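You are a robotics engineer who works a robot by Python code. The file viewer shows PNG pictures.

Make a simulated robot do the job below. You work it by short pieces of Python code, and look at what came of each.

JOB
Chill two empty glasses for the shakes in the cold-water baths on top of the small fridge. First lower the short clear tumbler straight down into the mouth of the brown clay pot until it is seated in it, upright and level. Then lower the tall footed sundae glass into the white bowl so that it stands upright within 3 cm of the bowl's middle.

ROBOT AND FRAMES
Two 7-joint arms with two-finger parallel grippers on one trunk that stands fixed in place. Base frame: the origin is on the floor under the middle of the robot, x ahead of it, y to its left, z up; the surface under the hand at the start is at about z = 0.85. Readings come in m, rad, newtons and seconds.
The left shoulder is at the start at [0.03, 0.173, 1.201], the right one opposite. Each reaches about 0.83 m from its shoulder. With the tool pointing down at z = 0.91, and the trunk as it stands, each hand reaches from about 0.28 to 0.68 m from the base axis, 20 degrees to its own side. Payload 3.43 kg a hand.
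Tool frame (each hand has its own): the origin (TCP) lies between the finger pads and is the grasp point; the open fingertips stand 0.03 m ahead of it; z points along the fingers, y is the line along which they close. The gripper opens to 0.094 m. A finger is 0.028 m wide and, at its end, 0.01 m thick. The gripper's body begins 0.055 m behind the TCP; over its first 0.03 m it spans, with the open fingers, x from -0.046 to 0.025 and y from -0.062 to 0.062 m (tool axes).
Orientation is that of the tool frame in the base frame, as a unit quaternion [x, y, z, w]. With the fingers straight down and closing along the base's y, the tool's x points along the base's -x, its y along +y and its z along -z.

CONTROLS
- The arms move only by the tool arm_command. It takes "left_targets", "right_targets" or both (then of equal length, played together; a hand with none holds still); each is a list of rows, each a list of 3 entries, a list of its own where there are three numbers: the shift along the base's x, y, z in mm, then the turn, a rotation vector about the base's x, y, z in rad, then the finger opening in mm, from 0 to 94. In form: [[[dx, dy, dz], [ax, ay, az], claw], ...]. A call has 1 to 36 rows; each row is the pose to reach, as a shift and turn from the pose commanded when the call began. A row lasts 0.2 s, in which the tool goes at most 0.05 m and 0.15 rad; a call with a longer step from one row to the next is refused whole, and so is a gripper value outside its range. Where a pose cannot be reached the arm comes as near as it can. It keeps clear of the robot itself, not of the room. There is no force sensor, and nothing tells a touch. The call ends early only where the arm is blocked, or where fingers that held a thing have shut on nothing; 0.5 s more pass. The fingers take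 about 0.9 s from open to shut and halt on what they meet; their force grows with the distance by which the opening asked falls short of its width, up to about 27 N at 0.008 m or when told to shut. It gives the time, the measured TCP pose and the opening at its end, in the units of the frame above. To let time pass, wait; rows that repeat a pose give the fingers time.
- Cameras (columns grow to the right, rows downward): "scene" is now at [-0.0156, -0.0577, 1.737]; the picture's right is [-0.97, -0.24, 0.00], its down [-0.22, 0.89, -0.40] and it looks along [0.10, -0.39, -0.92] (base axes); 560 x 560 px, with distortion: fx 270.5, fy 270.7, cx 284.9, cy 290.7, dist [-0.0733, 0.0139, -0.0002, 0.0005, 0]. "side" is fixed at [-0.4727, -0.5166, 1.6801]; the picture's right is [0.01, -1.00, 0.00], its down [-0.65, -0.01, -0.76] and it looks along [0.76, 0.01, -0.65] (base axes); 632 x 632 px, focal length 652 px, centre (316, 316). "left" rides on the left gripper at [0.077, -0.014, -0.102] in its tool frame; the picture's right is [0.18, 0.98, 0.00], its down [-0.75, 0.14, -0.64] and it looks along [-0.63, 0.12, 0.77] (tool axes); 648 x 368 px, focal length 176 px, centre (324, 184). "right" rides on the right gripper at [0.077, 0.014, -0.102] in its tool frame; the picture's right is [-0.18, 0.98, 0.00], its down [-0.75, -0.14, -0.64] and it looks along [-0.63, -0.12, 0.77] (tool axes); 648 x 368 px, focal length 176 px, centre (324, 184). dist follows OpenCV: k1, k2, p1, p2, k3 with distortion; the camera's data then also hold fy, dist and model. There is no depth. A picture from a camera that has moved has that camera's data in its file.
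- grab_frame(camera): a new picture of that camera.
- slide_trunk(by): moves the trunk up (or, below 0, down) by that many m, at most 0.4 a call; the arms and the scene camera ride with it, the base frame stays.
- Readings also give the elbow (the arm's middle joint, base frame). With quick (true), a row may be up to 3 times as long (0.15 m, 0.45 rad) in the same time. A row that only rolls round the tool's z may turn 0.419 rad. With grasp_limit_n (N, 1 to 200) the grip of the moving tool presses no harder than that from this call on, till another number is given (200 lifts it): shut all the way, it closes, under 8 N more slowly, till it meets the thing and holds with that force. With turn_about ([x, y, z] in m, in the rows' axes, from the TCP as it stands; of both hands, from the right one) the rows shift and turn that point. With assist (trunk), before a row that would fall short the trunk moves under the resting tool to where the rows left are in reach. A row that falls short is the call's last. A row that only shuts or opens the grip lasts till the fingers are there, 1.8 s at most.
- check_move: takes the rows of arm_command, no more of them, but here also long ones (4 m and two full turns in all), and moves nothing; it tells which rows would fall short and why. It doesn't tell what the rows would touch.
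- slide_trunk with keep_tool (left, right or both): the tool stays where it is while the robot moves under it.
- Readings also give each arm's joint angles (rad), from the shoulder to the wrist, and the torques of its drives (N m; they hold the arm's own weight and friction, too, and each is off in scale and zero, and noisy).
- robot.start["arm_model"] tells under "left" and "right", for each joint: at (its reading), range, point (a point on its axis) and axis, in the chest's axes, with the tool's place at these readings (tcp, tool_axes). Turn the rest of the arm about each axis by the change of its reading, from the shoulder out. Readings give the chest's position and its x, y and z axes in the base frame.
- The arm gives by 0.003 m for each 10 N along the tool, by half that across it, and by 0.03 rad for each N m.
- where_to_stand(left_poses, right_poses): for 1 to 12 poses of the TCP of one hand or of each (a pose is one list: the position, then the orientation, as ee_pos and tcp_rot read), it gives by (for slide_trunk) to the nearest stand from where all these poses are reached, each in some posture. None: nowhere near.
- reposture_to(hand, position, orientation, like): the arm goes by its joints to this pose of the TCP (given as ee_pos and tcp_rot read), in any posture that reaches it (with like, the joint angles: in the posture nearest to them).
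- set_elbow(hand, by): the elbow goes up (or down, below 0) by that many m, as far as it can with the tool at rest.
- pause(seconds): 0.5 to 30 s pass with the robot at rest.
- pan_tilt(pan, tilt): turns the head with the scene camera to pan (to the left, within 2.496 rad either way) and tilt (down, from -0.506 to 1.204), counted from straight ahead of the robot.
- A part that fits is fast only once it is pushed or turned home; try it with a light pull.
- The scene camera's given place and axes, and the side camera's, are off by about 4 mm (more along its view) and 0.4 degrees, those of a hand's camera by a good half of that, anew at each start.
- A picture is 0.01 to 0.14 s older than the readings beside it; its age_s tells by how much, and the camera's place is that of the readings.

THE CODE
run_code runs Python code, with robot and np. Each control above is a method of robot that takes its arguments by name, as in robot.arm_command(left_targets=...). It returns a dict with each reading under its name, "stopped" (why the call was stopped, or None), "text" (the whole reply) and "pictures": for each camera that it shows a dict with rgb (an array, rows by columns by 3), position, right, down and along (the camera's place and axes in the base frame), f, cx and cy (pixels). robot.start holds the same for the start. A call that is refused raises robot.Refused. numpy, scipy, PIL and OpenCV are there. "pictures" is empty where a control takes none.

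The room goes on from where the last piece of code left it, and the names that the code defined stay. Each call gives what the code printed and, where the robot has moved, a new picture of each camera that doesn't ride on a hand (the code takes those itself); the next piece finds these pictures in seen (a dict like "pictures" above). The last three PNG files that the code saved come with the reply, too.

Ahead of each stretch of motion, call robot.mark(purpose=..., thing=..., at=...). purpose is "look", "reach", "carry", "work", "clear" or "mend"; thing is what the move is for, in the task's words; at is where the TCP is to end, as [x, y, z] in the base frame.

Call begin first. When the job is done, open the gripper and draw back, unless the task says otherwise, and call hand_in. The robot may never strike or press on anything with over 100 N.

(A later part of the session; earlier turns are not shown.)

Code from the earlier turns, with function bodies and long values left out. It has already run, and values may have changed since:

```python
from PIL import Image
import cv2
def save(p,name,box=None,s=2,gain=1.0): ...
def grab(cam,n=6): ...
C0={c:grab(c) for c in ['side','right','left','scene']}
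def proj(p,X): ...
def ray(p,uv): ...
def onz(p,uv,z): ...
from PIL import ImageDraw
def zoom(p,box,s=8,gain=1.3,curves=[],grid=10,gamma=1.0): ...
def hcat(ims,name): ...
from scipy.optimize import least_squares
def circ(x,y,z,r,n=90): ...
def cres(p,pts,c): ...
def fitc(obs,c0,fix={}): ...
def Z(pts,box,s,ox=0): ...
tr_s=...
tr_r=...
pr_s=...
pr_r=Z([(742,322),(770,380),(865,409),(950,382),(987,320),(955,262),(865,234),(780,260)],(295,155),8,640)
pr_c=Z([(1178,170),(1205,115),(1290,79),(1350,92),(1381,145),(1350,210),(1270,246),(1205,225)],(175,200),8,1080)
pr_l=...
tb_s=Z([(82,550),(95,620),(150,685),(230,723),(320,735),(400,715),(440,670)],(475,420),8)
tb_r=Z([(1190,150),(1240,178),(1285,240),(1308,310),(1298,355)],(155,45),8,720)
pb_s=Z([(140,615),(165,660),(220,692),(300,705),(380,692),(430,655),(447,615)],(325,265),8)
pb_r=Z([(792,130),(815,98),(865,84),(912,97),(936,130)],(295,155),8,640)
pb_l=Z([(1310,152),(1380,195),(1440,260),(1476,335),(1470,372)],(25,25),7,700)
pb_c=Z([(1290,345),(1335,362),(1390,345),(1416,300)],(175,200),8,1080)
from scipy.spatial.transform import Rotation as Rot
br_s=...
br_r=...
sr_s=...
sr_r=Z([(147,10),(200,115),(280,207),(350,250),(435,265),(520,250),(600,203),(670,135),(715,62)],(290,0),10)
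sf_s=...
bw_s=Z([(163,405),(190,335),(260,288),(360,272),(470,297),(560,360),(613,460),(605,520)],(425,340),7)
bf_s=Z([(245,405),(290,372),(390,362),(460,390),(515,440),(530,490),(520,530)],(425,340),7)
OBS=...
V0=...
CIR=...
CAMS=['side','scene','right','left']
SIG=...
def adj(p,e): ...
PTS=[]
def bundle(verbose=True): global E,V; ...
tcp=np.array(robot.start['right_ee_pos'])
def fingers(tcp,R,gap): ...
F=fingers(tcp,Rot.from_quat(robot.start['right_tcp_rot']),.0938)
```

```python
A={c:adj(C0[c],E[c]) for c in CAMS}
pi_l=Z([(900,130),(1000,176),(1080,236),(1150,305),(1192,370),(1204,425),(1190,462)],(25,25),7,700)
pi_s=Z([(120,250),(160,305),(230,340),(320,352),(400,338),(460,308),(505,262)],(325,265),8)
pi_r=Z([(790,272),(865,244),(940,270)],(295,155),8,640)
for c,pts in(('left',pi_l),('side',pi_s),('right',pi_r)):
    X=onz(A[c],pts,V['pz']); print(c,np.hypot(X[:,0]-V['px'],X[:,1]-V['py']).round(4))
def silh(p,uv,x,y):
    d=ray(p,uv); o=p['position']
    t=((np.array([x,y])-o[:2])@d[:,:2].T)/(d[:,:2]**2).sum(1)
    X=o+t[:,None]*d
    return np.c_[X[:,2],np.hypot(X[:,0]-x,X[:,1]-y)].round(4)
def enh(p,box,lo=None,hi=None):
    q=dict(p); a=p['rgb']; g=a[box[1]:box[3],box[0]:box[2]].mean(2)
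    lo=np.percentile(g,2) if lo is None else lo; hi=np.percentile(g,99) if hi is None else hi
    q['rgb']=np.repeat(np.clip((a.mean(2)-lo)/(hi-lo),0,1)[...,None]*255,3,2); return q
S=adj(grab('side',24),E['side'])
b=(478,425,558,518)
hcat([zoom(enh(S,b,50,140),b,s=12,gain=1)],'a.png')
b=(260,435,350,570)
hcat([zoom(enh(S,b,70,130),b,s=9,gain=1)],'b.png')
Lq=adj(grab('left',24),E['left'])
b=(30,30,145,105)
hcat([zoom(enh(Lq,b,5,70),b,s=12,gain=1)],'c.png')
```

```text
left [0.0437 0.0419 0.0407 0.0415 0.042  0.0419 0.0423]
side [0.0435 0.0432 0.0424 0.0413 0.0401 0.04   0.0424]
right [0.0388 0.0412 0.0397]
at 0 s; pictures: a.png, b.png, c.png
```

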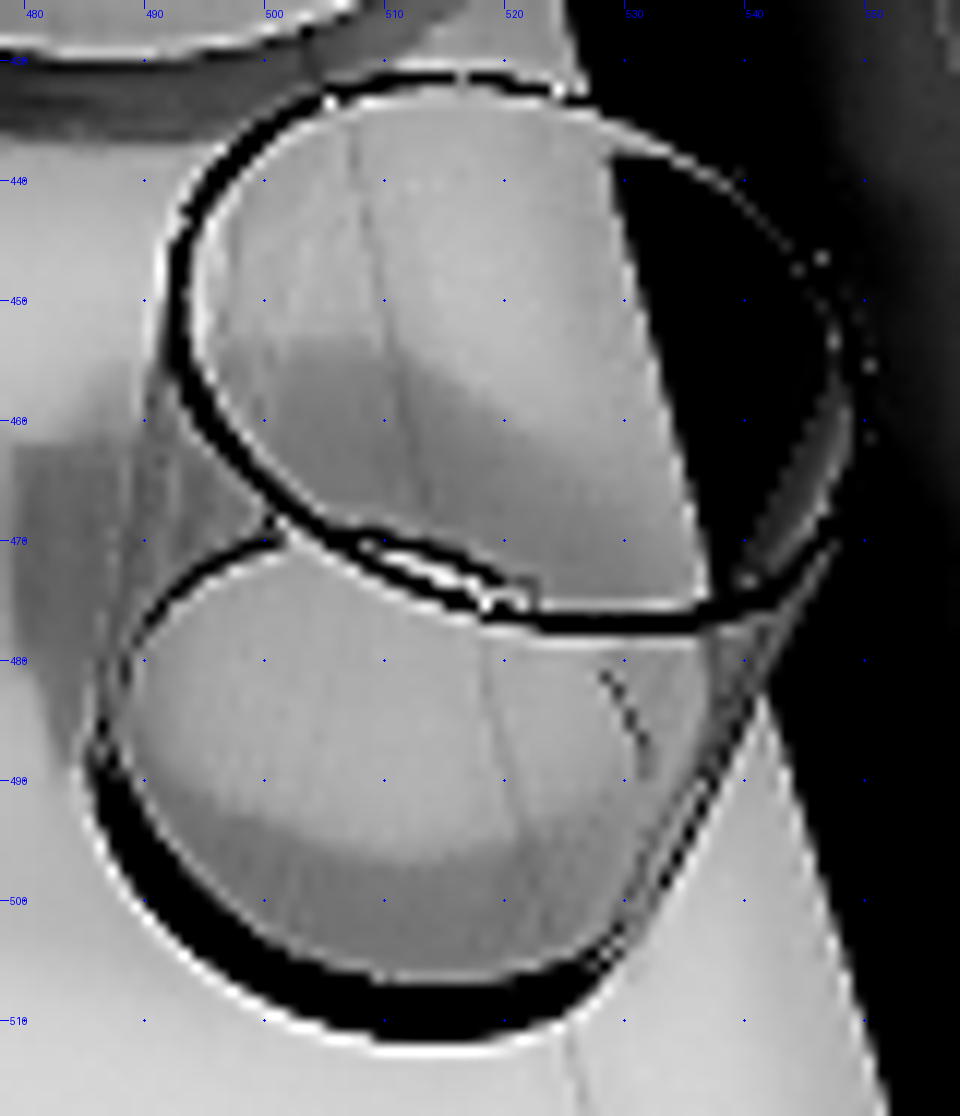

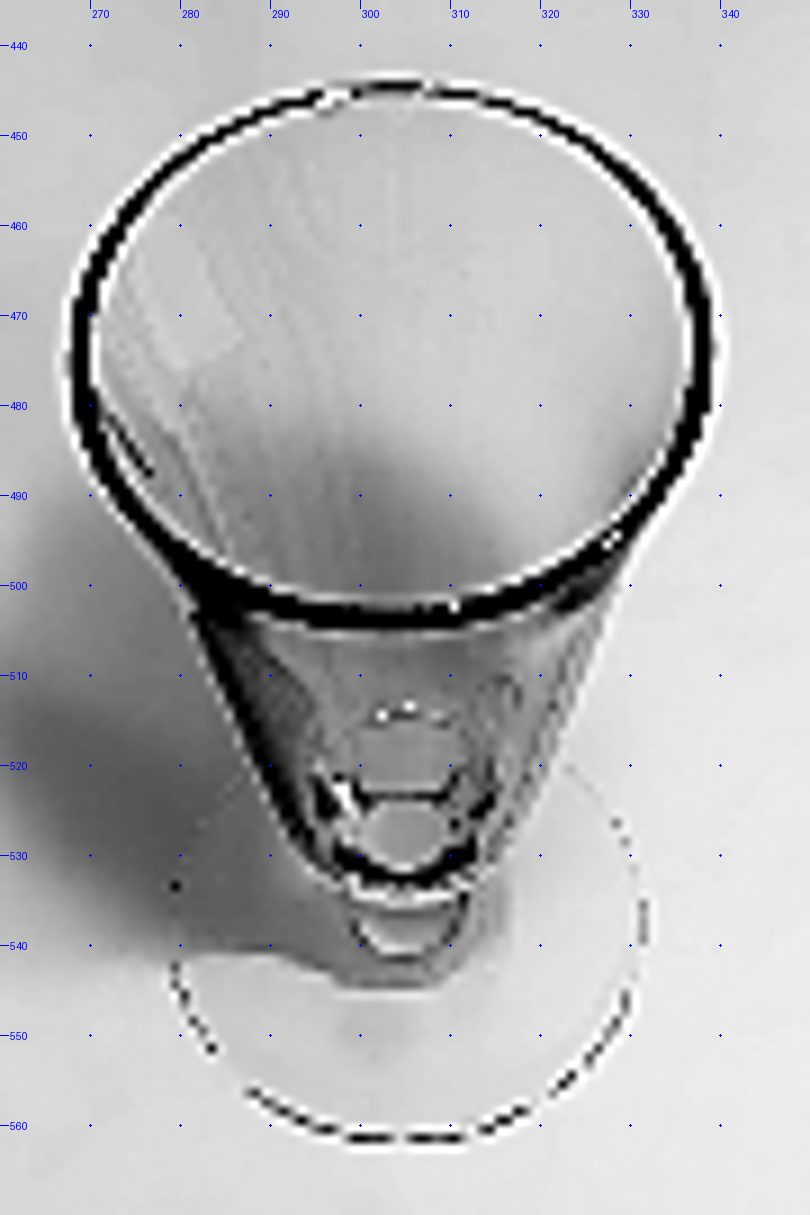

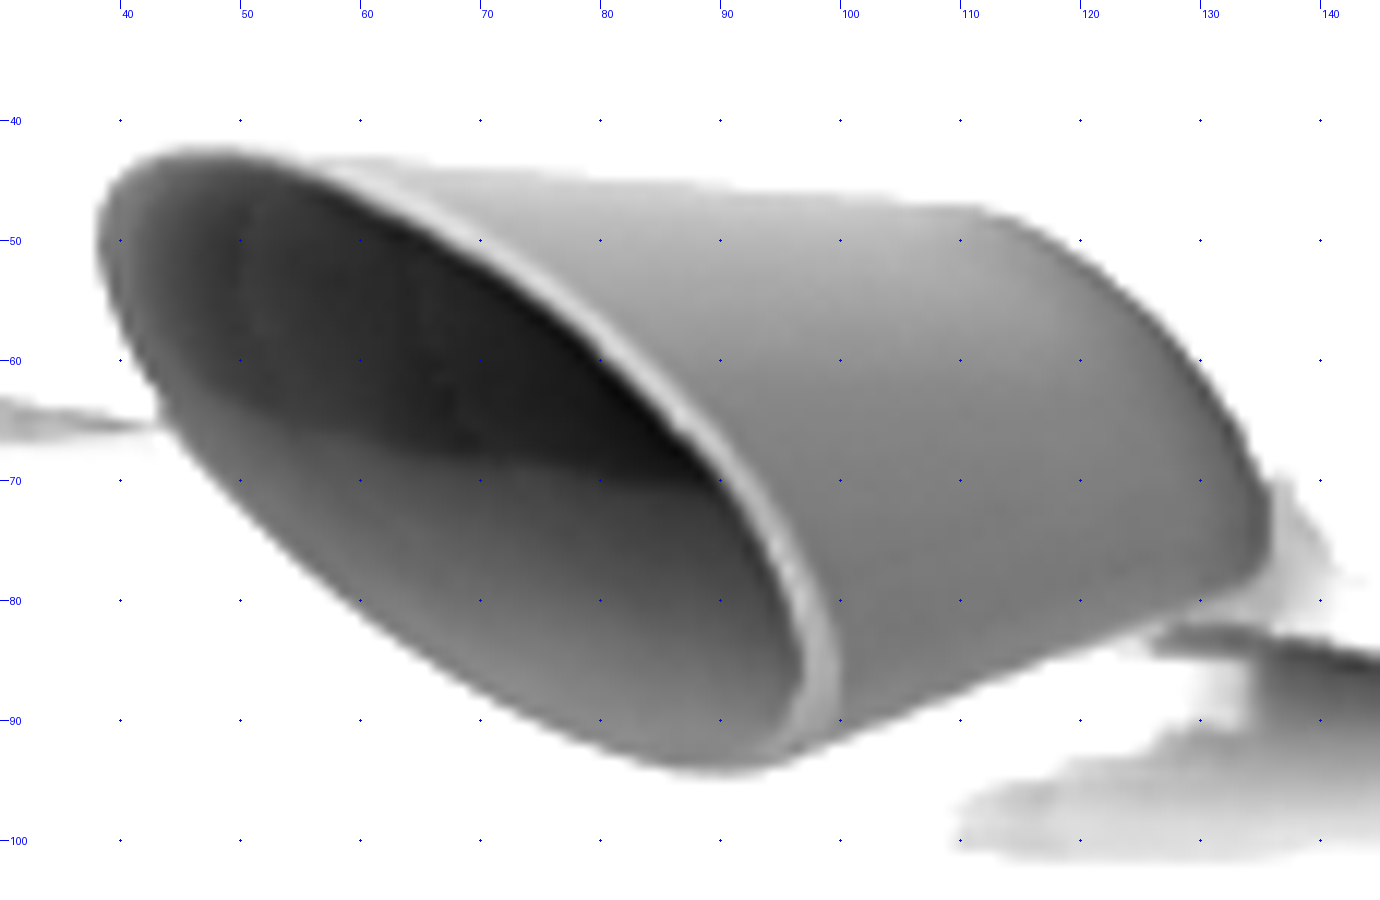

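```python
def envelope(p,uv,x,y,zs):
    return np.array([np.hypot(*(onz(p,uv,z)[:,:2]-[x,y]).T).min() for z in zs])
def dens(pts,n=20):
    pts=np.array(pts,float); return np.concatenate([np.linspace(a,b,n) for a,b in zip(pts[:-1],pts[1:])])
tl=dens(Z([(170,265),(150,375),(128,530),(105,660),(85,765),(95,815),(140,890),(230,975),(340,1030),(440,1044)],(478,425),12))
trr=dens(Z([(868,470),(838,550),(765,695),(700,825),(660,900),(620,965),(570,1012),(500,1038),(440,1044)],(478,425),12))
zs=V['z0']+np.r_[0,.002,.005,np.arange(.01,.095,.01)]
a=envelope(S,tl,V['tx'],V['ty'],zs); b=envelope(S,trr,V['tx'],V['ty'],zs)
print(np.c_[zs-V['z0'],a,b,(a+b)/2].round(4))
pl=dens(Z([(103,230),(112,320),(128,500),(137,595),(145,630),(165,660),(220,692),(300,705)],(325,265),8))
prr=dens(Z([(527,245),(505,340),(475,495),(447,615),(430,655),(380,692),(300,705)],(325,265),8))
zs=V['z0']+np.r_[0,.002,.005,np.arange(.01,.115,.01)]
a=envelope(S,pl,V['px'],V['py'],zs); b=envelope(S,prr,V['px'],V['py'],zs)
l1=dens(Z([(860,112),(1100,132),(1290,148),(1310,152),(1380,195)],(25,25),7,700)); l2=dens(Z([(1190,486),(1330,430),(1460,378),(1476,335)],(25,25),7,700))
c=envelope(Lq,l1,V['px'],V['py'],zs); d=envelope(Lq,l2,V['px'],V['py'],zs)
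print(np.c_[zs-V['z0'],a,b,(a+b)/2,c,d,(c+d)/2].round(4))
sl=dens(Z([(70,370),(85,440),(130,510),(175,565),(195,625),(245,740),(290,845),(320,885),(360,905),(400,910)],(260,435),9))
srr=dens(Z([(712,350),(695,430),(640,530),(610,610),(560,740),(510,850),(480,888),(440,906),(400,910)],(260,435),9))
zs=V['z0']+np.arange(.01,.155,.01)
a=envelope(S,sl,V['sx'],V['sy'],zs); b=envelope(S,srr,V['sx'],V['sy'],zs)
print(np.c_[zs-V['z0'],a,b,(a+b)/2].round(4))
print('fridge corners',onz(S,[(213,326),(497,328),(571,586),(159,584)],V['z0']))
print('counter',onz(S,[(519,293),(630,580)],.92))
print('wall/floor',onz(A['left'],[(290,70),(400,96)],0))
print(robot.where_to_stand(right_poses=[[.097,-.79,.95,0,1,0,0],[.426,-.584,1.1,0,1,0,0],[.426,-.584,.98,0,1,0,0],[.018,-.49,.98,0,1,0,0],[.249,-.77,1.0,0,1,0,0],[.249,-.77,1.1,0,1,0,0]]))
```

```text
[[0.     0.0312 0.033  0.0321]
 [0.002  0.0325 0.0342 0.0333]
 [0.005  0.0338 0.0347 0.0343]
 [0.01   0.0341 0.0353 0.0347]
 [0.02   0.0347 0.0361 0.0354]
 [0.03   0.0353 0.0368 0.036 ]
 [0.04   0.0359 0.0373 0.0366]
 [0.05   0.0367 0.0379 0.0373]
 [0.06   0.0375 0.0385 0.038 ]
 [0.07   0.0383 0.0391 0.0387]
 [0.08   0.0389 0.0397 0.0393]
 [0.09   0.0395 0.0398 0.0397]]
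[[0.     0.0343 0.0344 0.0344 0.0334 0.0341 0.0338]
 [0.002  0.0361 0.0359 0.036  0.0346 0.0351 0.0349]
 [0.005  0.0366 0.0366 0.0366 0.0363 0.036  0.0362]
 [0.01   0.0371 0.0371 0.0371 0.0368 0.0365 0.0367]
 [0.02   0.038  0.0382 0.0381 0.0378 0.0375 0.0377]
 [0.03   0.039  0.0392 0.0391 0.0388 0.0385 0.0387]
 [0.04   0.0399 0.0402 0.0401 0.0397 0.0395 0.0396]
 [0.05   0.0408 0.041  0.0409 0.0407 0.0405 0.0406]
 [0.06   0.0417 0.0417 0.0417 0.0417 0.0415 0.0416]
 [0.07   0.0426 0.0425 0.0426 0.0427 0.0426 0.0426]
 [0.08   0.0435 0.0433 0.0434 0.0437 0.0435 0.0436]
 [0.09   0.0445 0.0441 0.0443 0.0446 0.0446 0.0446]
 [0.1    0.0455 0.0451 0.0453 0.0456 0.0455 0.0456]
 [0.11   0.0465 0.0461 0.0463 0.0466 0.0465 0.0466]]
[[0.01   0.0029 0.0028 0.0029]
 [0.02   0.0088 0.0087 0.0087]
 [0.03   0.0146 0.0146 0.0146]
 [0.04   0.0191 0.0193 0.0192]
 [0.05   0.021  0.0215 0.0213]
 [0.06   0.0229 0.0238 0.0234]
 [0.07   0.0249 0.026  0.0254]
 [0.08   0.0268 0.028  0.0274]
 [0.09   0.0288 0.0299 0.0294]
 [0.1    0.0307 0.0319 0.0313]
 [0.11   0.0322 0.0338 0.033 ]
 [0.12   0.0339 0.0358 0.0348]
 [0.13   0.0367 0.0379 0.0373]
 [0.14   0.0402 0.0406 0.0404]
 [0.15   0.0435 0.0433 0.0434]]
fridge corners [[ 0.46128297 -0.30077849  0.84818807]
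 [ 0.46397726 -0.84407366  0.84818807]
 [-0.04601674 -0.84262846  0.84818807]
 [-0.05193888 -0.2992199   0.84818807]]
counter [[ 0.48171615 -0.87531777  0.92      ]
 [-0.07397159 -0.88781259  0.92      ]]
wall/floor [[ 0.48589602 -0.2739894   0.        ]
 [ 0.49925056  0.5194231   0.        ]]
{'stopped': None, 'text': 'by: None', 'by': None, 'pictures': {}}
at 0 s; pictures: scene, side
```

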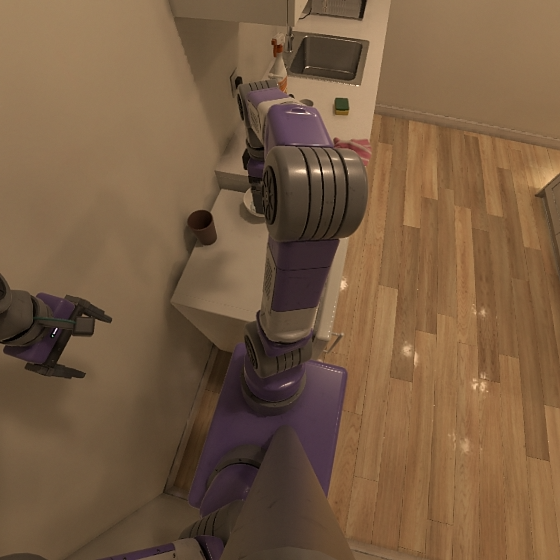

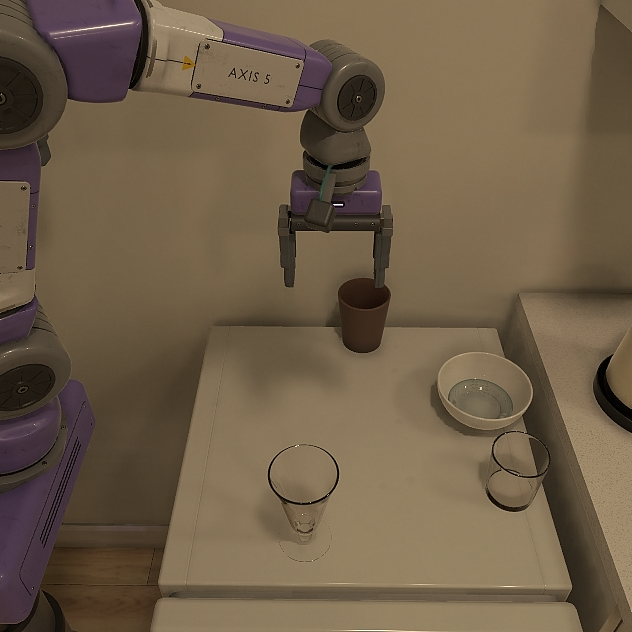

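```python
from scipy.interpolate import CubicSpline, PchipInterpolator
from scipy.spatial.transform import Slerp
RD=Rot.from_quat([0,1,0,0])
def ori(head,lean): return Rot.from_euler('z',head,degrees=True)*Rot.from_euler('y',-lean,degrees=True)*RD
CMD=dict(p=np.array(robot.start['right_ee_pos']),R=Rot.from_quat(robot.start['right_tcp_rot']),hl=np.array([0.,0.]),g=94.)
def plan(way,v=0.2,w=0.6,blend=0.04,cmd=None,nmin=3):
    "way: list of (pos,(head,lean),gap); rounded polyline with smooth timing"
    cmd=cmd or CMD
    W=np.array([np.r_[cmd['p'],cmd['hl'],cmd['g']]]+[np.r_[p,hl,g] for p,hl,g in way])
    seg=np.maximum(np.linalg.norm(np.diff(W[:,:3],axis=0),axis=1),np.radians(np.linalg.norm(np.diff(W[:,3:5],axis=0),axis=1))*v/w)
    s=np.r_[0,np.cumsum(seg)]; L=s[-1]
    lin=lambda u:np.array([np.interp(u,s,W[:,k]) for k in range(6)])
    def at(u):
        for i in range(1,len(W)-1):
            b=min(blend,seg[i-1]/2,seg[i]/2)
            if abs(u-s[i])<b:
                t=(u-s[i]+b)/(2*b); return (1-t)**2*lin(s[i]-b)+2*t*(1-t)*W[i]+t*t*lin(s[i]+b)
        return lin(u)
    n=max(nmin,int(np.ceil(L/(v*.2)))+2)
    sp=np.minimum(1,np.minimum(np.arange(n)+1,n-np.arange(n))/3); us=np.cumsum(sp)/sp.sum()*L
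    return [at(u) for u in us]
def rows(Q):
    return [[((q[:3]-CMD['p'])*1000).tolist(),(ori(*q[3:5])*CMD['R'].inv()).as_rotvec().tolist(),float(q[5])] for q in Q]
def show(r):
    print('stopped',r['stopped'],{k:r[k] for k in('clock','right_ee_pos','right_finger_gap','right_joint angles','right_joint torques','right_elbow','chest position')})
    print('err mm',((np.array(r['right_ee_pos'])-CMD['p'])*1000).round(1),'rot',(Rot.from_quat(r['right_tcp_rot'])*CMD['R'].inv()).as_rotvec().round(4))
def go(Q,**k):
    global LAST
    r=robot.arm_command(right_targets=rows(Q),**k); q=Q[-1]
    CMD.update(p=q[:3].copy(),R=ori(*q[3:5]),hl=q[3:5].copy(),g=q[5]); LAST=r; show(r); return r
T=np.array([V['tx'],V['ty'],V['tz']]); Pm=np.array([V['px'],V['py'],V['pz']])
LEAN=14
cT=np.array([0.002,0,0.020])   # tumbler rim centre in the tool frame
def tcp_for(X,hl,c): return np.array(X)-ori(*hl).apply(c)
h1=(-60,LEAN); h2=(-5,LEAN)
cS=np.array([-.014,0,.008])
Sg=np.array([V['sx'],V['sy'],V['z0']+.115]); Bg=np.array([V['bx'],V['by'],V['z0']+.125])
for h3 in[(-45,68),(-30,68),(-15,68)]:
    Q=[np.r_[tcp_for(T+[0,0,.05],h1,cT),h1,94],np.r_[tcp_for(T,h1,cT),h1,94],np.r_[tcp_for(T+[0,0,.14],h1,cT),h1,94],np.r_[tcp_for(Pm+[0,0,.125],h2,cT),h2,94],np.r_[tcp_for(Pm+[0,0,.012],h2,cT),h2,94],np.r_[tcp_for(Pm+[0,0,.1],h2,cT),h2,94],
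       np.r_[tcp_for(Sg+[0,0,.12],h3,cS+[0,0,.08]),h3,94],np.r_[tcp_for(Sg,h3,cS+[0,0,.08]),h3,94],np.r_[tcp_for(Sg,h3,cS),h3,94],np.r_[tcp_for(Sg+[0,0,.1],h3,cS),h3,94],np.r_[tcp_for(Bg+[0,0,.1],h3,cS),h3,94],np.r_[tcp_for(Bg,h3,cS),h3,94]]
    print(h3,robot.check_move(right_targets=rows(Q)))
```

```text
(-45, 68) {'stopped': None, 'text': 'right hand would fall short: row 7, 8, 9, 10, 11 (row 7: joint 4 at its end (1 is at the shoulder); short by 0.21 m and 0.506 rad; another posture of the arm reaches the last pose; with assist the robot looks for a place from which the rows are in reach)', 'right hand would fall short': 'row 7, 8, 9, 10, 11 (row 7: joint 4 at its end (1 is at the shoulder); short by 0.21 m and 0.506 rad; another posture of the arm reaches the last pose; with assist the robot looks for a place from which the rows are in reach)', 'pictures': {}}
(-30, 68) {'stopped': None, 'text': 'every row is in reach', 'every row is in reach': '', 'pictures': {}}
(-15, 68) {'stopped': None, 'text': 'every row is in reach', 'every row is in reach': '', 'pictures': {}}
at 0 s; pictures: scene, side
```

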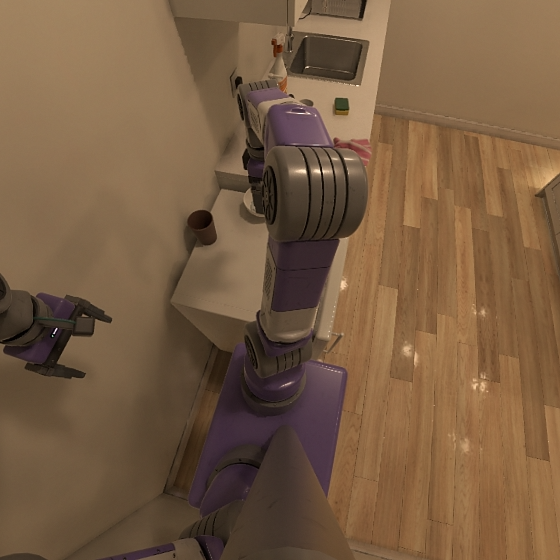

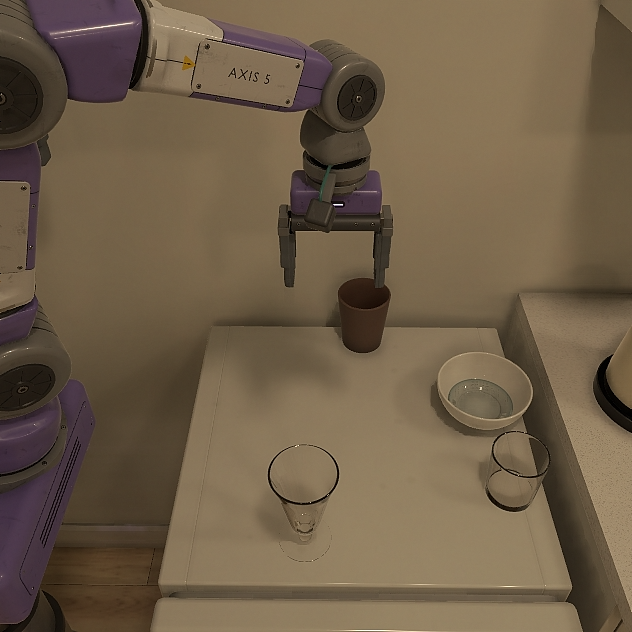

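```python
robot.mark(purpose='reach',thing='short clear tumbler',at=tcp_for(T,h1,cT).tolist())
Q=plan([(tcp_for(T+[0,0,.11],h1,cT),h1,94),(tcp_for(T+[0,0,.04],h1,cT),h1,94)],v=.22)
go(Q)
R1=grab('right'); S1=grab('side')
cv=[circ(*CIR[n](V)) for n in('tr','tb','br','bw','bf')]
hcat([zoom(adj(R1,E['right']),(240,80,410,240),s=7,gain=1.1,curves=cv)],'a.png')
save(R1,'b.png',gain=1.2)
```

```text
stopped None {'clock': 3.1, 'right_ee_pos': [0.0966, -0.7876, 1.0023], 'right_finger_gap': 0.0938, 'right_joint angles': [1.3, 0.752, -0.389, 1.035, 0.476, 0.855, -0.71], 'right_joint torques': [-0.4, -20.32, -1.16, -5.68, -0.03, -0.36, 0.03], 'right_elbow': [0.0837, -0.4706, 1.3194], 'chest position': [0.0007, -0.0008, 1.2008]}
err mm [ 1.2 -0.2  1.4] rot [-0.0016 -0.0023  0.0011]
at 3 s; pictures: scene, side, a.png, b.png
```

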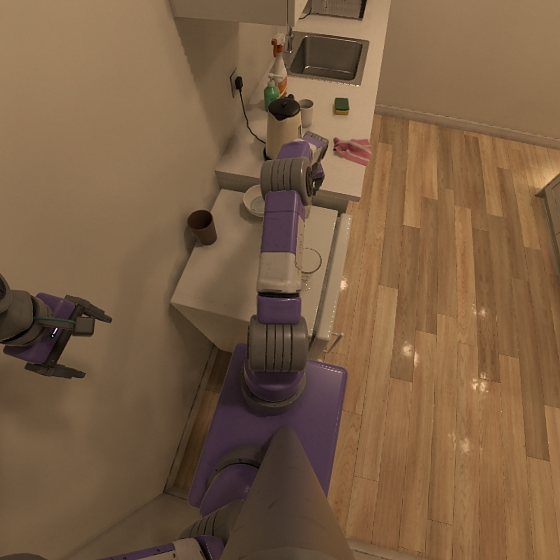

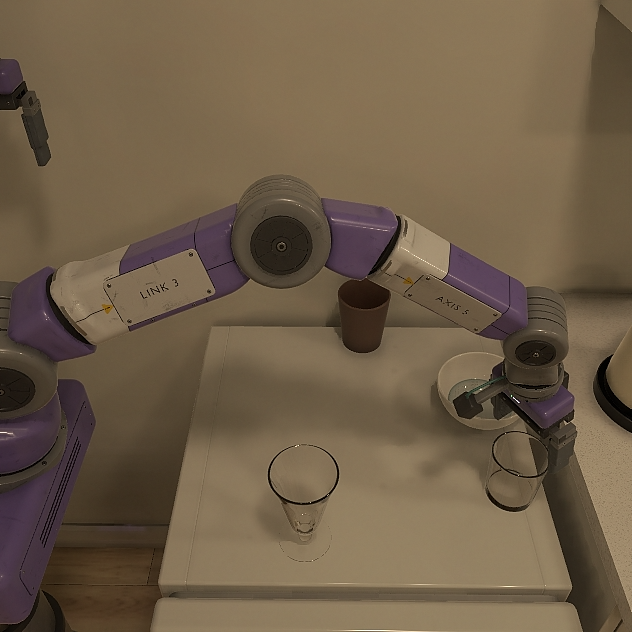

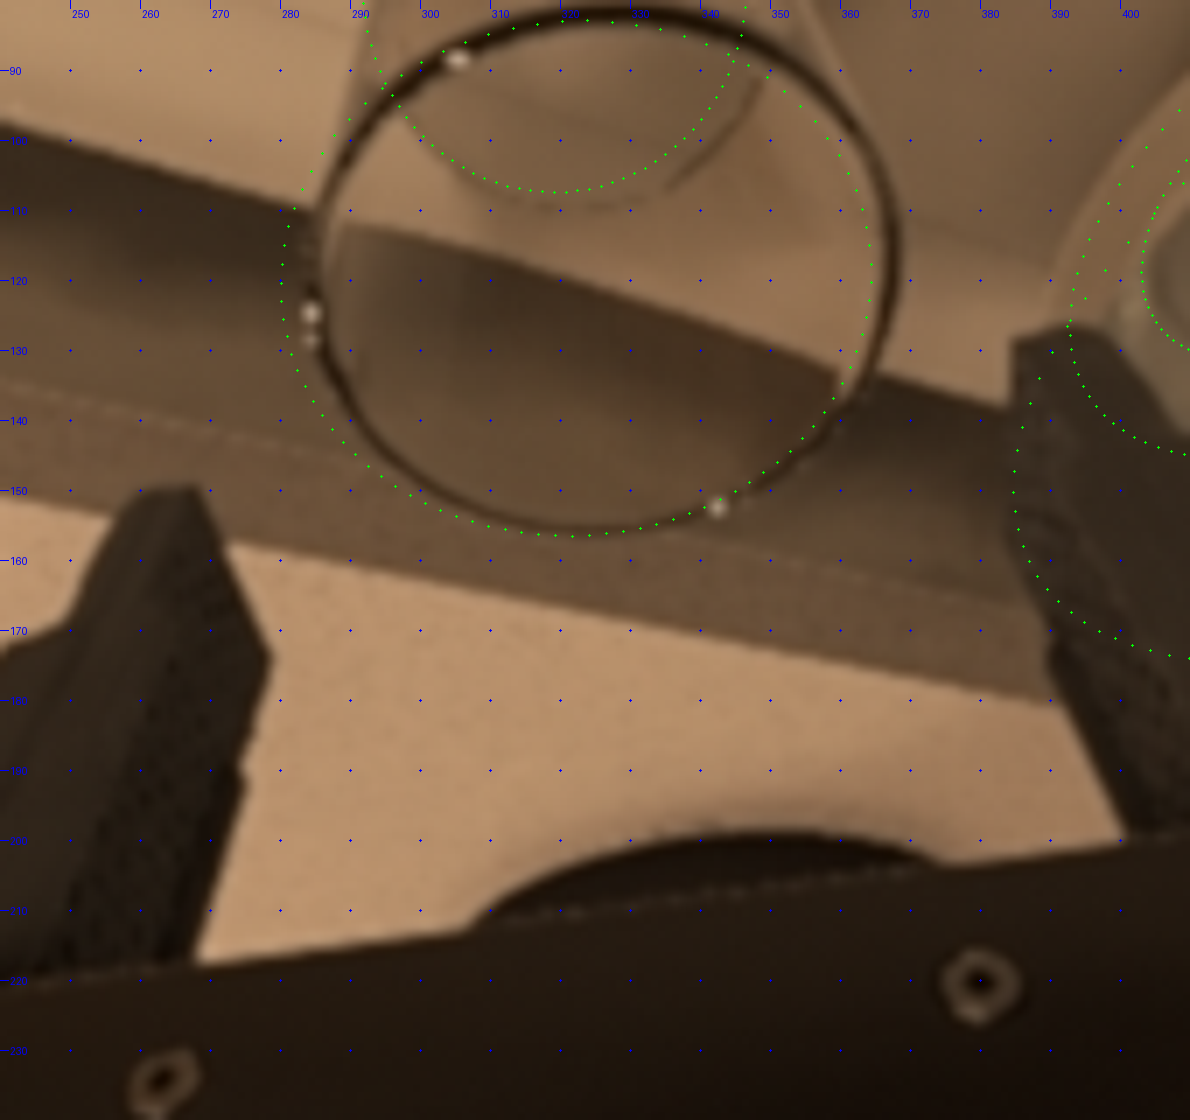

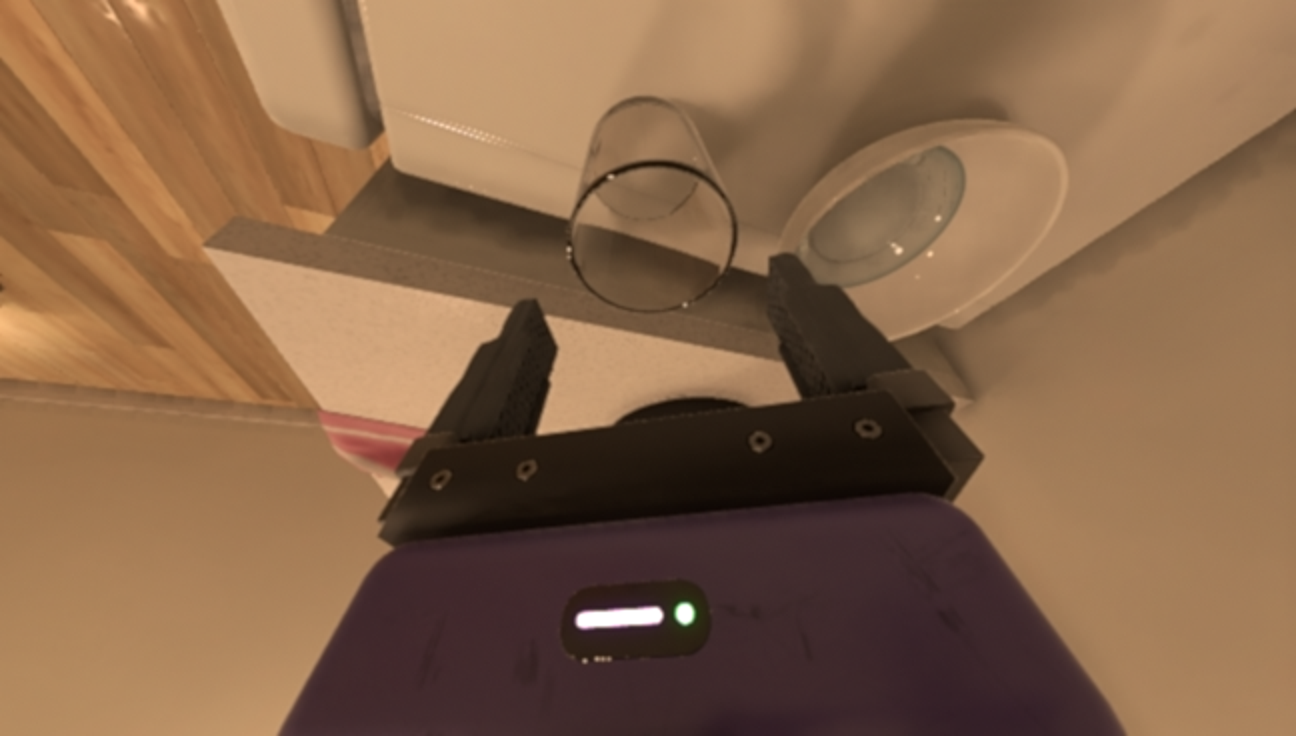

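```python
tr_1=Z([(311,313),(322,210),(375,115),(458,58),(540,25),(630,14),(740,37),(820,92),(875,170),(893,260),(873,360),(810,447),(718,507),(590,531),(480,515),(390,460),(335,390)],(240,80),7)
OBS.append(('right',R1,'tr',tr_1))
Rs=Rot.from_quat(robot.start['right_tcp_rot']); ts=np.array(robot.start['right_ee_pos'])
V0.update(fg=.048,fw=.012)
tipuv=Z([(280,238),(353,383),(987,110),(981,278)],(220,110),6)
PTS.append(('right',C0['right'],lambda v:ts+Rs.apply([[v['fw'],-v['fg'],.03],[-v['fw'],-v['fg'],.03],[v['fw'],v['fg'],.03],[-v['fw'],v['fg'],.03]]),tipuv,0.8))
PTS.append(('side',C0['side'],lambda v:ts+Rs.apply([[v['fw'],v['fg'],.03],[v['fw'],-v['fg'],.03]]),Z([(229,1017),(877,1023)],(265,160),8),0.6))
bundle()
cv=[circ(*CIR[n](V)) for n in('tr','tb','br','bw','bf')]
hcat([zoom(adj(R1,E['right']),(270,35,545,180),s=5,gain=1.1,curves=cv)],'a.png')
```

```text
{'z0': (0.8477, 0.0016), 'tx': (0.1012, 0.0005), 'ty': (-0.7914, 0.0009), 'tz': (0.94, 0.0012), 'tr': (0.0389, 0.0002), 'tbr': (0.0342, 0.0004), 'px': (0.4304, 0.0016), 'py': (-0.5847, 0.0009), 'pz': (0.9588, 0.0015), 'pr': (0.0464, 0.0002), 'pbr': (0.036, 0.0006), 'bx': (0.2535, 0.0013), 'by': (-0.7717, 0.0011), 'bz': (0.9182, 0.0017), 'br': (0.073, 0.0003), 'sx': (0.0211, 0.0006), 'sy': (-0.491, 0.0004), 'sz': (0.999, 0.0012), 'sr': (0.0437, 0.0002), 'sfr': (0.0365, 0.0003), 'bwz': (0.8764, 0.002), 'bwr': (0.0518, 0.0005), 'bfz': (0.8646, 0.0021), 'bfr': (0.0346, 0.0005), 'fg': (0.0479, 0.0003), 'fw': (0.013, 0.0004)}
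side [-0.001  -0.0023  0.0046 -0.0007 -0.0056 -0.0038]
scene [ 0.0002 -0.0002 -0.      0.0002 -0.0006  0.0008]
right [-0.0008  0.0013  0.002  -0.003  -0.0001 -0.0005]
left [-0.0001  0.0014  0.0008 -0.001   0.0012 -0.0026]
[('side', 'tr', 0.26), ('right', 'tr', 0.26), ('side', 'tb', 0.5), ('right', 'tb', 0.42), ('side', 'pr', 0.21), ('right', 'pr', 0.33), ('scene', 'pr', 0.17), ('left', 'pr', 0.2), ('side', 'pb', 0.29), ('right', 'pb', 0.62), ('scene', 'pb', 0.21), ('left', 'pb', 0.46), ('side', 'br', 0.3), ('right', 'br', 0.29), ('side', 'sr', 0.37), ('right', 'sr', 0.16), ('side', 'sf', 0.25), ('side', 'bw', 0.23), ('side', 'bf', 0.09), ('right', 'tr', 0.29)]
at 3 s; pictures: a.png
```

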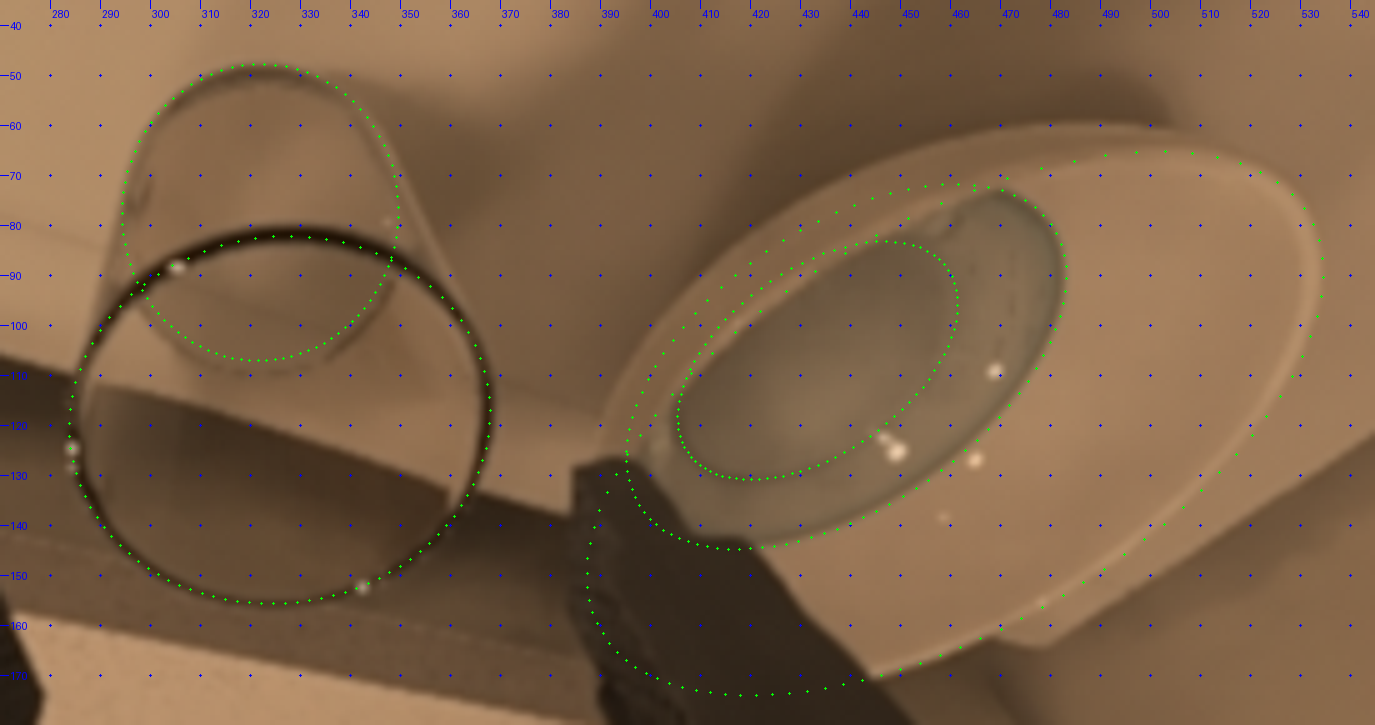

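```python
br_1=Z([(650,405),(740,322),(850,250),(1000,186),(1150,158),(1260,177),(1305,225),(1315,290),(1285,385),(1200,483),(1043,600),(900,665)],(270,35),5)
bw_1=Z([(1000,192),(1050,222),(1063,280),(1035,360),(960,450),(860,518),(770,543)],(270,35),5)
OBS+= [('right',R1,'br',br_1),('right',R1,'bw',bw_1)]
bundle()
T=np.array([V['tx'],V['ty'],V['tz']]); Pm=np.array([V['px'],V['py'],V['pz']])
tg=tcp_for(T,h1,cT)-[.0008,0,.0008]
robot.mark(purpose='reach',thing='short clear tumbler',at=tg.tolist())
r=go(plan([(tg,h1,94)],v=.1))
R2=grab('right'); S2=grab('side')
def pose(r): return np.array(r['right_ee_pos']),Rot.from_quat(r['right_tcp_rot'])
p,Rr=pose(r); print('rim in tool',Rr.inv().apply(T-p))
cv=[circ(*CIR[n](V)) for n in('tr','tb')]+[fingers(p,Rr,.094)]
hcat([zoom(adj(R2,E['right']),(240,60,410,220),s=6,gain=1.2,curves=cv),zoom(adj(S2,E['side']),(470,410,570,520),s=7,gain=1.4,curves=cv)],'a.png')
```

```text
{'z0': (0.8465, 0.0015), 'tx': (0.1015, 0.0005), 'ty': (-0.7921, 0.0009), 'tz': (0.9389, 0.0012), 'tr': (0.0392, 0.0002), 'tbr': (0.0344, 0.0004), 'px': (0.4316, 0.0016), 'py': (-0.5852, 0.0009), 'pz': (0.9578, 0.0014), 'pr': (0.0465, 0.0002), 'pbr': (0.0361, 0.0006), 'bx': (0.2544, 0.0011), 'by': (-0.7727, 0.0009), 'bz': (0.9166, 0.0014), 'br': (0.0733, 0.0003), 'sx': (0.0213, 0.0006), 'sy': (-0.4908, 0.0004), 'sz': (0.9982, 0.0012), 'sr': (0.0438, 0.0002), 'sfr': (0.0366, 0.0003), 'bwz': (0.8743, 0.0016), 'bwr': (0.0522, 0.0003), 'bfz': (0.863, 0.0018), 'bfr': (0.0346, 0.0005), 'fg': (0.0479, 0.0003), 'fw': (0.013, 0.0004)}
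side [-0.0017 -0.0024  0.0034 -0.0007 -0.0047 -0.0031]
scene [ 0.0001 -0.0001 -0.0003  0.0001 -0.001   0.0007]
right [-0.0007  0.001   0.002  -0.0046 -0.0004  0.0001]
left [ 0.0001  0.0017  0.0012 -0.0014  0.0017 -0.0031]
[('side', 'tr', 0.27), ('right', 'tr', 0.26), ('side', 'tb', 0.5), ('right', 'tb', 0.42), ('side', 'pr', 0.21), ('right', 'pr', 0.29), ('scene', 'pr', 0.17), ('left', 'pr', 0.2), ('side', 'pb', 0.32), ('right', 'pb', 0.65), ('scene', 'pb', 0.21), ('left', 'pb', 0.47), ('side', 'br', 0.29), ('right', 'br', 0.29), ('side', 'sr', 0.38), ('right', 'sr', 0.16), ('side', 'sf', 0.26), ('side', 'bw', 0.29), ('side', 'bf', 0.11), ('right', 'tr', 0.31), ('right', 'br', 0.72), ('right', 'bw', 0.38)]
stopped None {'clock': 4.6, 'right_ee_pos': [0.1003, -0.7887, 0.9578], 'right_finger_gap': 0.0938, 'right_joint angles': [1.314, 0.829, -0.365, 1.026, 0.496, 0.785, -0.724], 'right_joint torques': [-0.38, -20.37, -1.15, -5.51, -0.05, -0.3, 0.02], 'right_elbow': [0.0823, -0.4781, 1.2946], 'chest position': [0.0007, -0.001, 1.2008]}
err mm [ 1.   0.9 -0.2] rot [-0.0035 -0.0012  0.0026]
rim in tool [ 0.00121961 -0.00061905  0.01917424]
at 5 s; pictures: scene, side, a.png
```

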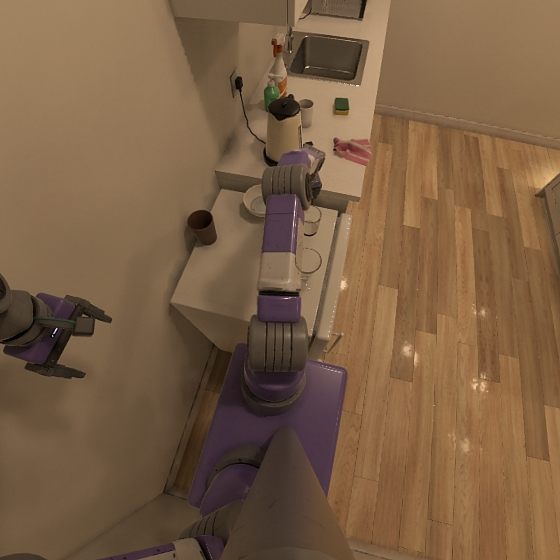

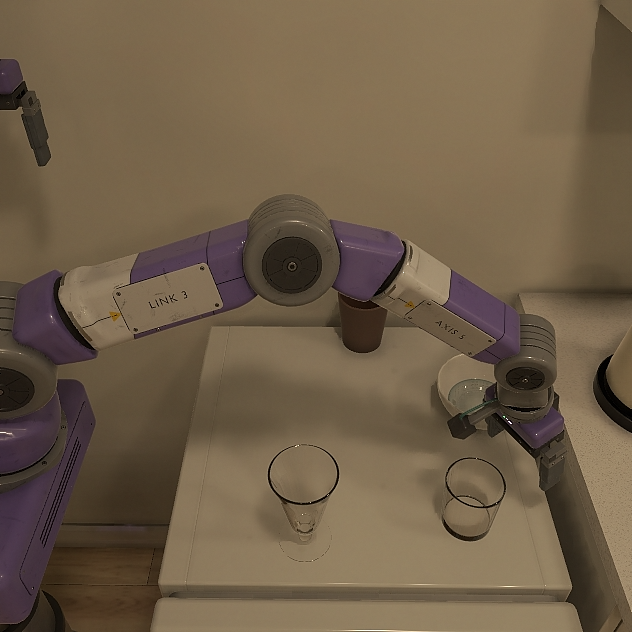

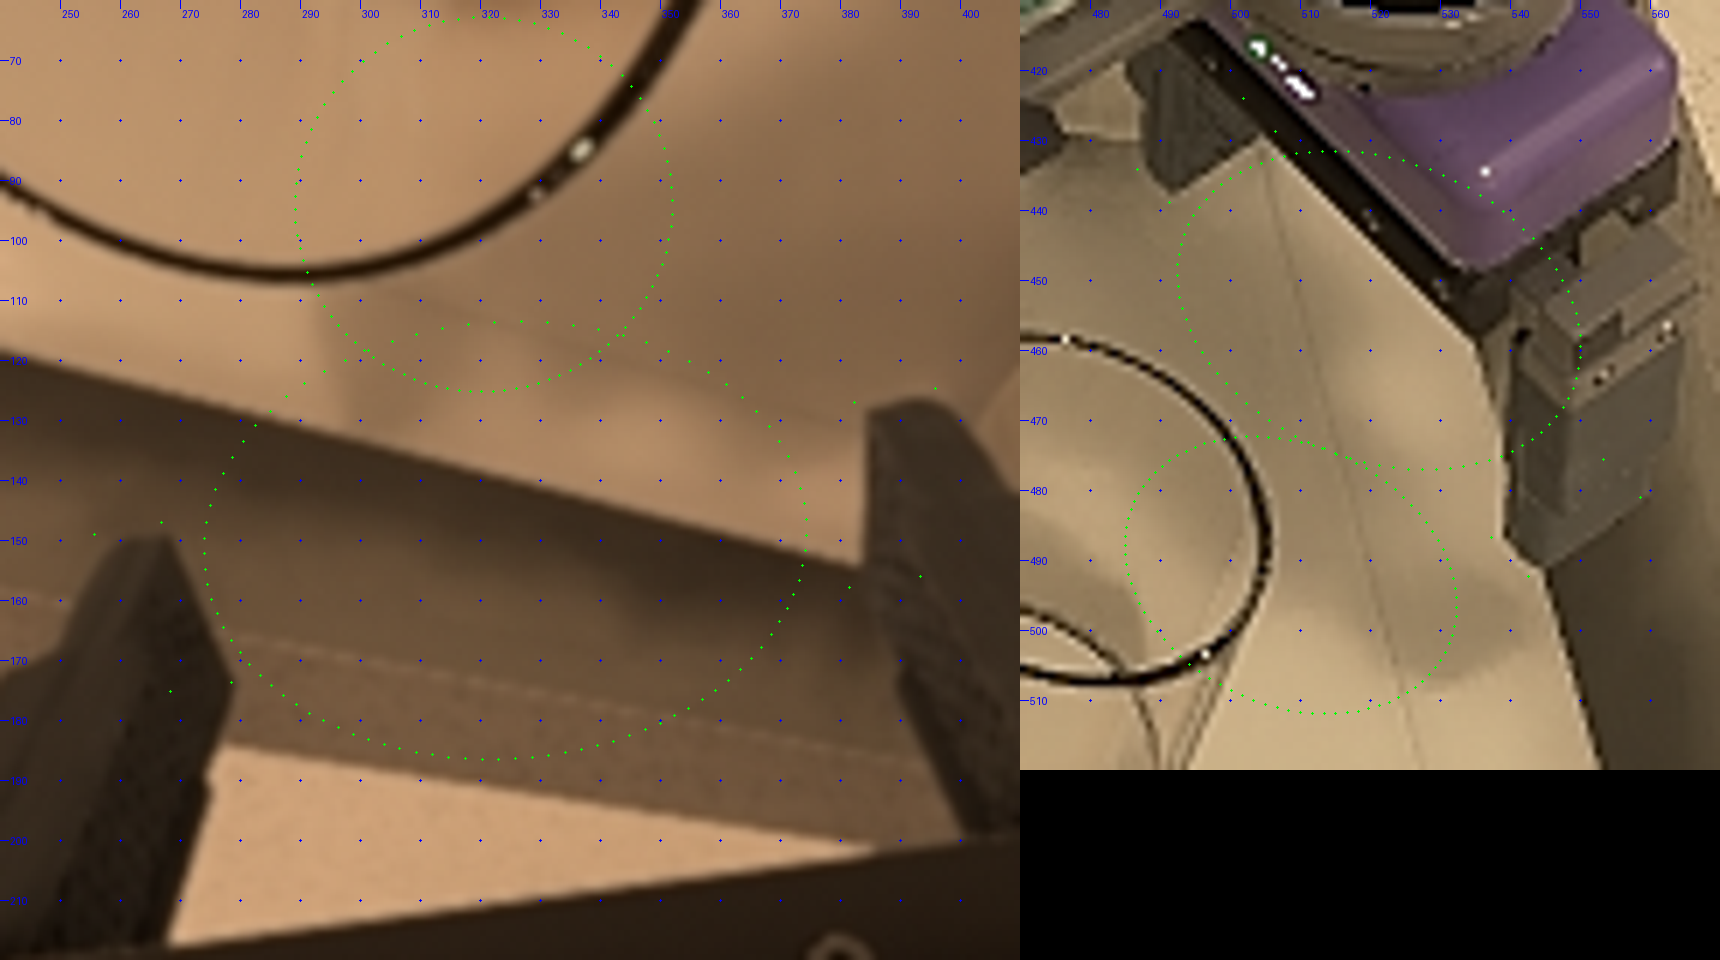

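```python
from scipy.ndimage import map_coordinates
R3=grab('right'); S3=grab('side'); Sc3=grab('scene')
def snap(p,c,rng=4,n=48,mode='dark',minc=8):
    uv=proj(p,circ(*c,n=n)) if len(np.shape(c))==1 else proj(p,c)
    t=np.roll(uv,-1,0)-np.roll(uv,1,0); t/=np.linalg.norm(t,axis=1,keepdims=True); nr=np.c_[t[:,1],-t[:,0]]
    g=cv2.GaussianBlur(p['rgb'].mean(2),(0,0),.6); out=[]; s=np.arange(-rng,rng+.01,.1)
    for u,m in zip(uv,nr):
        q=u+s[:,None]*m
        if q.min()<1 or q[:,0].max()>g.shape[1]-1 or q[:,1].max()>g.shape[0]-1: continue
        val=map_coordinates(g,[q[:,1]-.5,q[:,0]-.5],order=3,prefilter=False); i=val.argmin()
        if min(val[:i+1].max(),val[i:].max())-val[i]>minc: out.append(q[i])
    return np.array(out)
Sa=adj(S3,E['side']); Ra=adj(R3,E['right'])
c=np.r_[onz(Sa,[(475.5,482.5)],V['tz'])[0],V['tr']]
for it in range(2):
    ps=snap(Sa,c); c,_=fitc([(Sa,ps)],c,{2:V['tz']})
print(c,_)
pr_=snap(Ra,c,rng=8); print(fitc([(Ra,pr_)],c,{2:V['tz']}),fitc([(Ra,pr_),(Sa,ps)],c))
cv=[circ(*CIR[n](V)) for n in('br','pr','pb','sr','sf')]+[circ(*c),circ(c[0],c[1],V['z0']+.001,V['tbr'])]
hcat([zoom(Sa,(250,260,580,580),s=4,gain=1.4,curves=cv,grid=0)],'a.png')
hcat([zoom(Ra,(150,0,560,220),s=4,gain=1.2,curves=cv,grid=0)],'b.png')
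print(np.abs(S3['rgb']-S2['rgb'])[450:550,430:510].max())
```

```text
[ 0.0533 -0.7204  0.9389  0.039 ] 0.25
(array([ 0.0537, -0.7206,  0.9389,  0.0387]), np.float64(0.22)) (array([ 0.0536, -0.7206,  0.9383,  0.039 ]), np.float64(0.26))
1.8333333333333357
at 5 s; pictures: a.png, b.png
```

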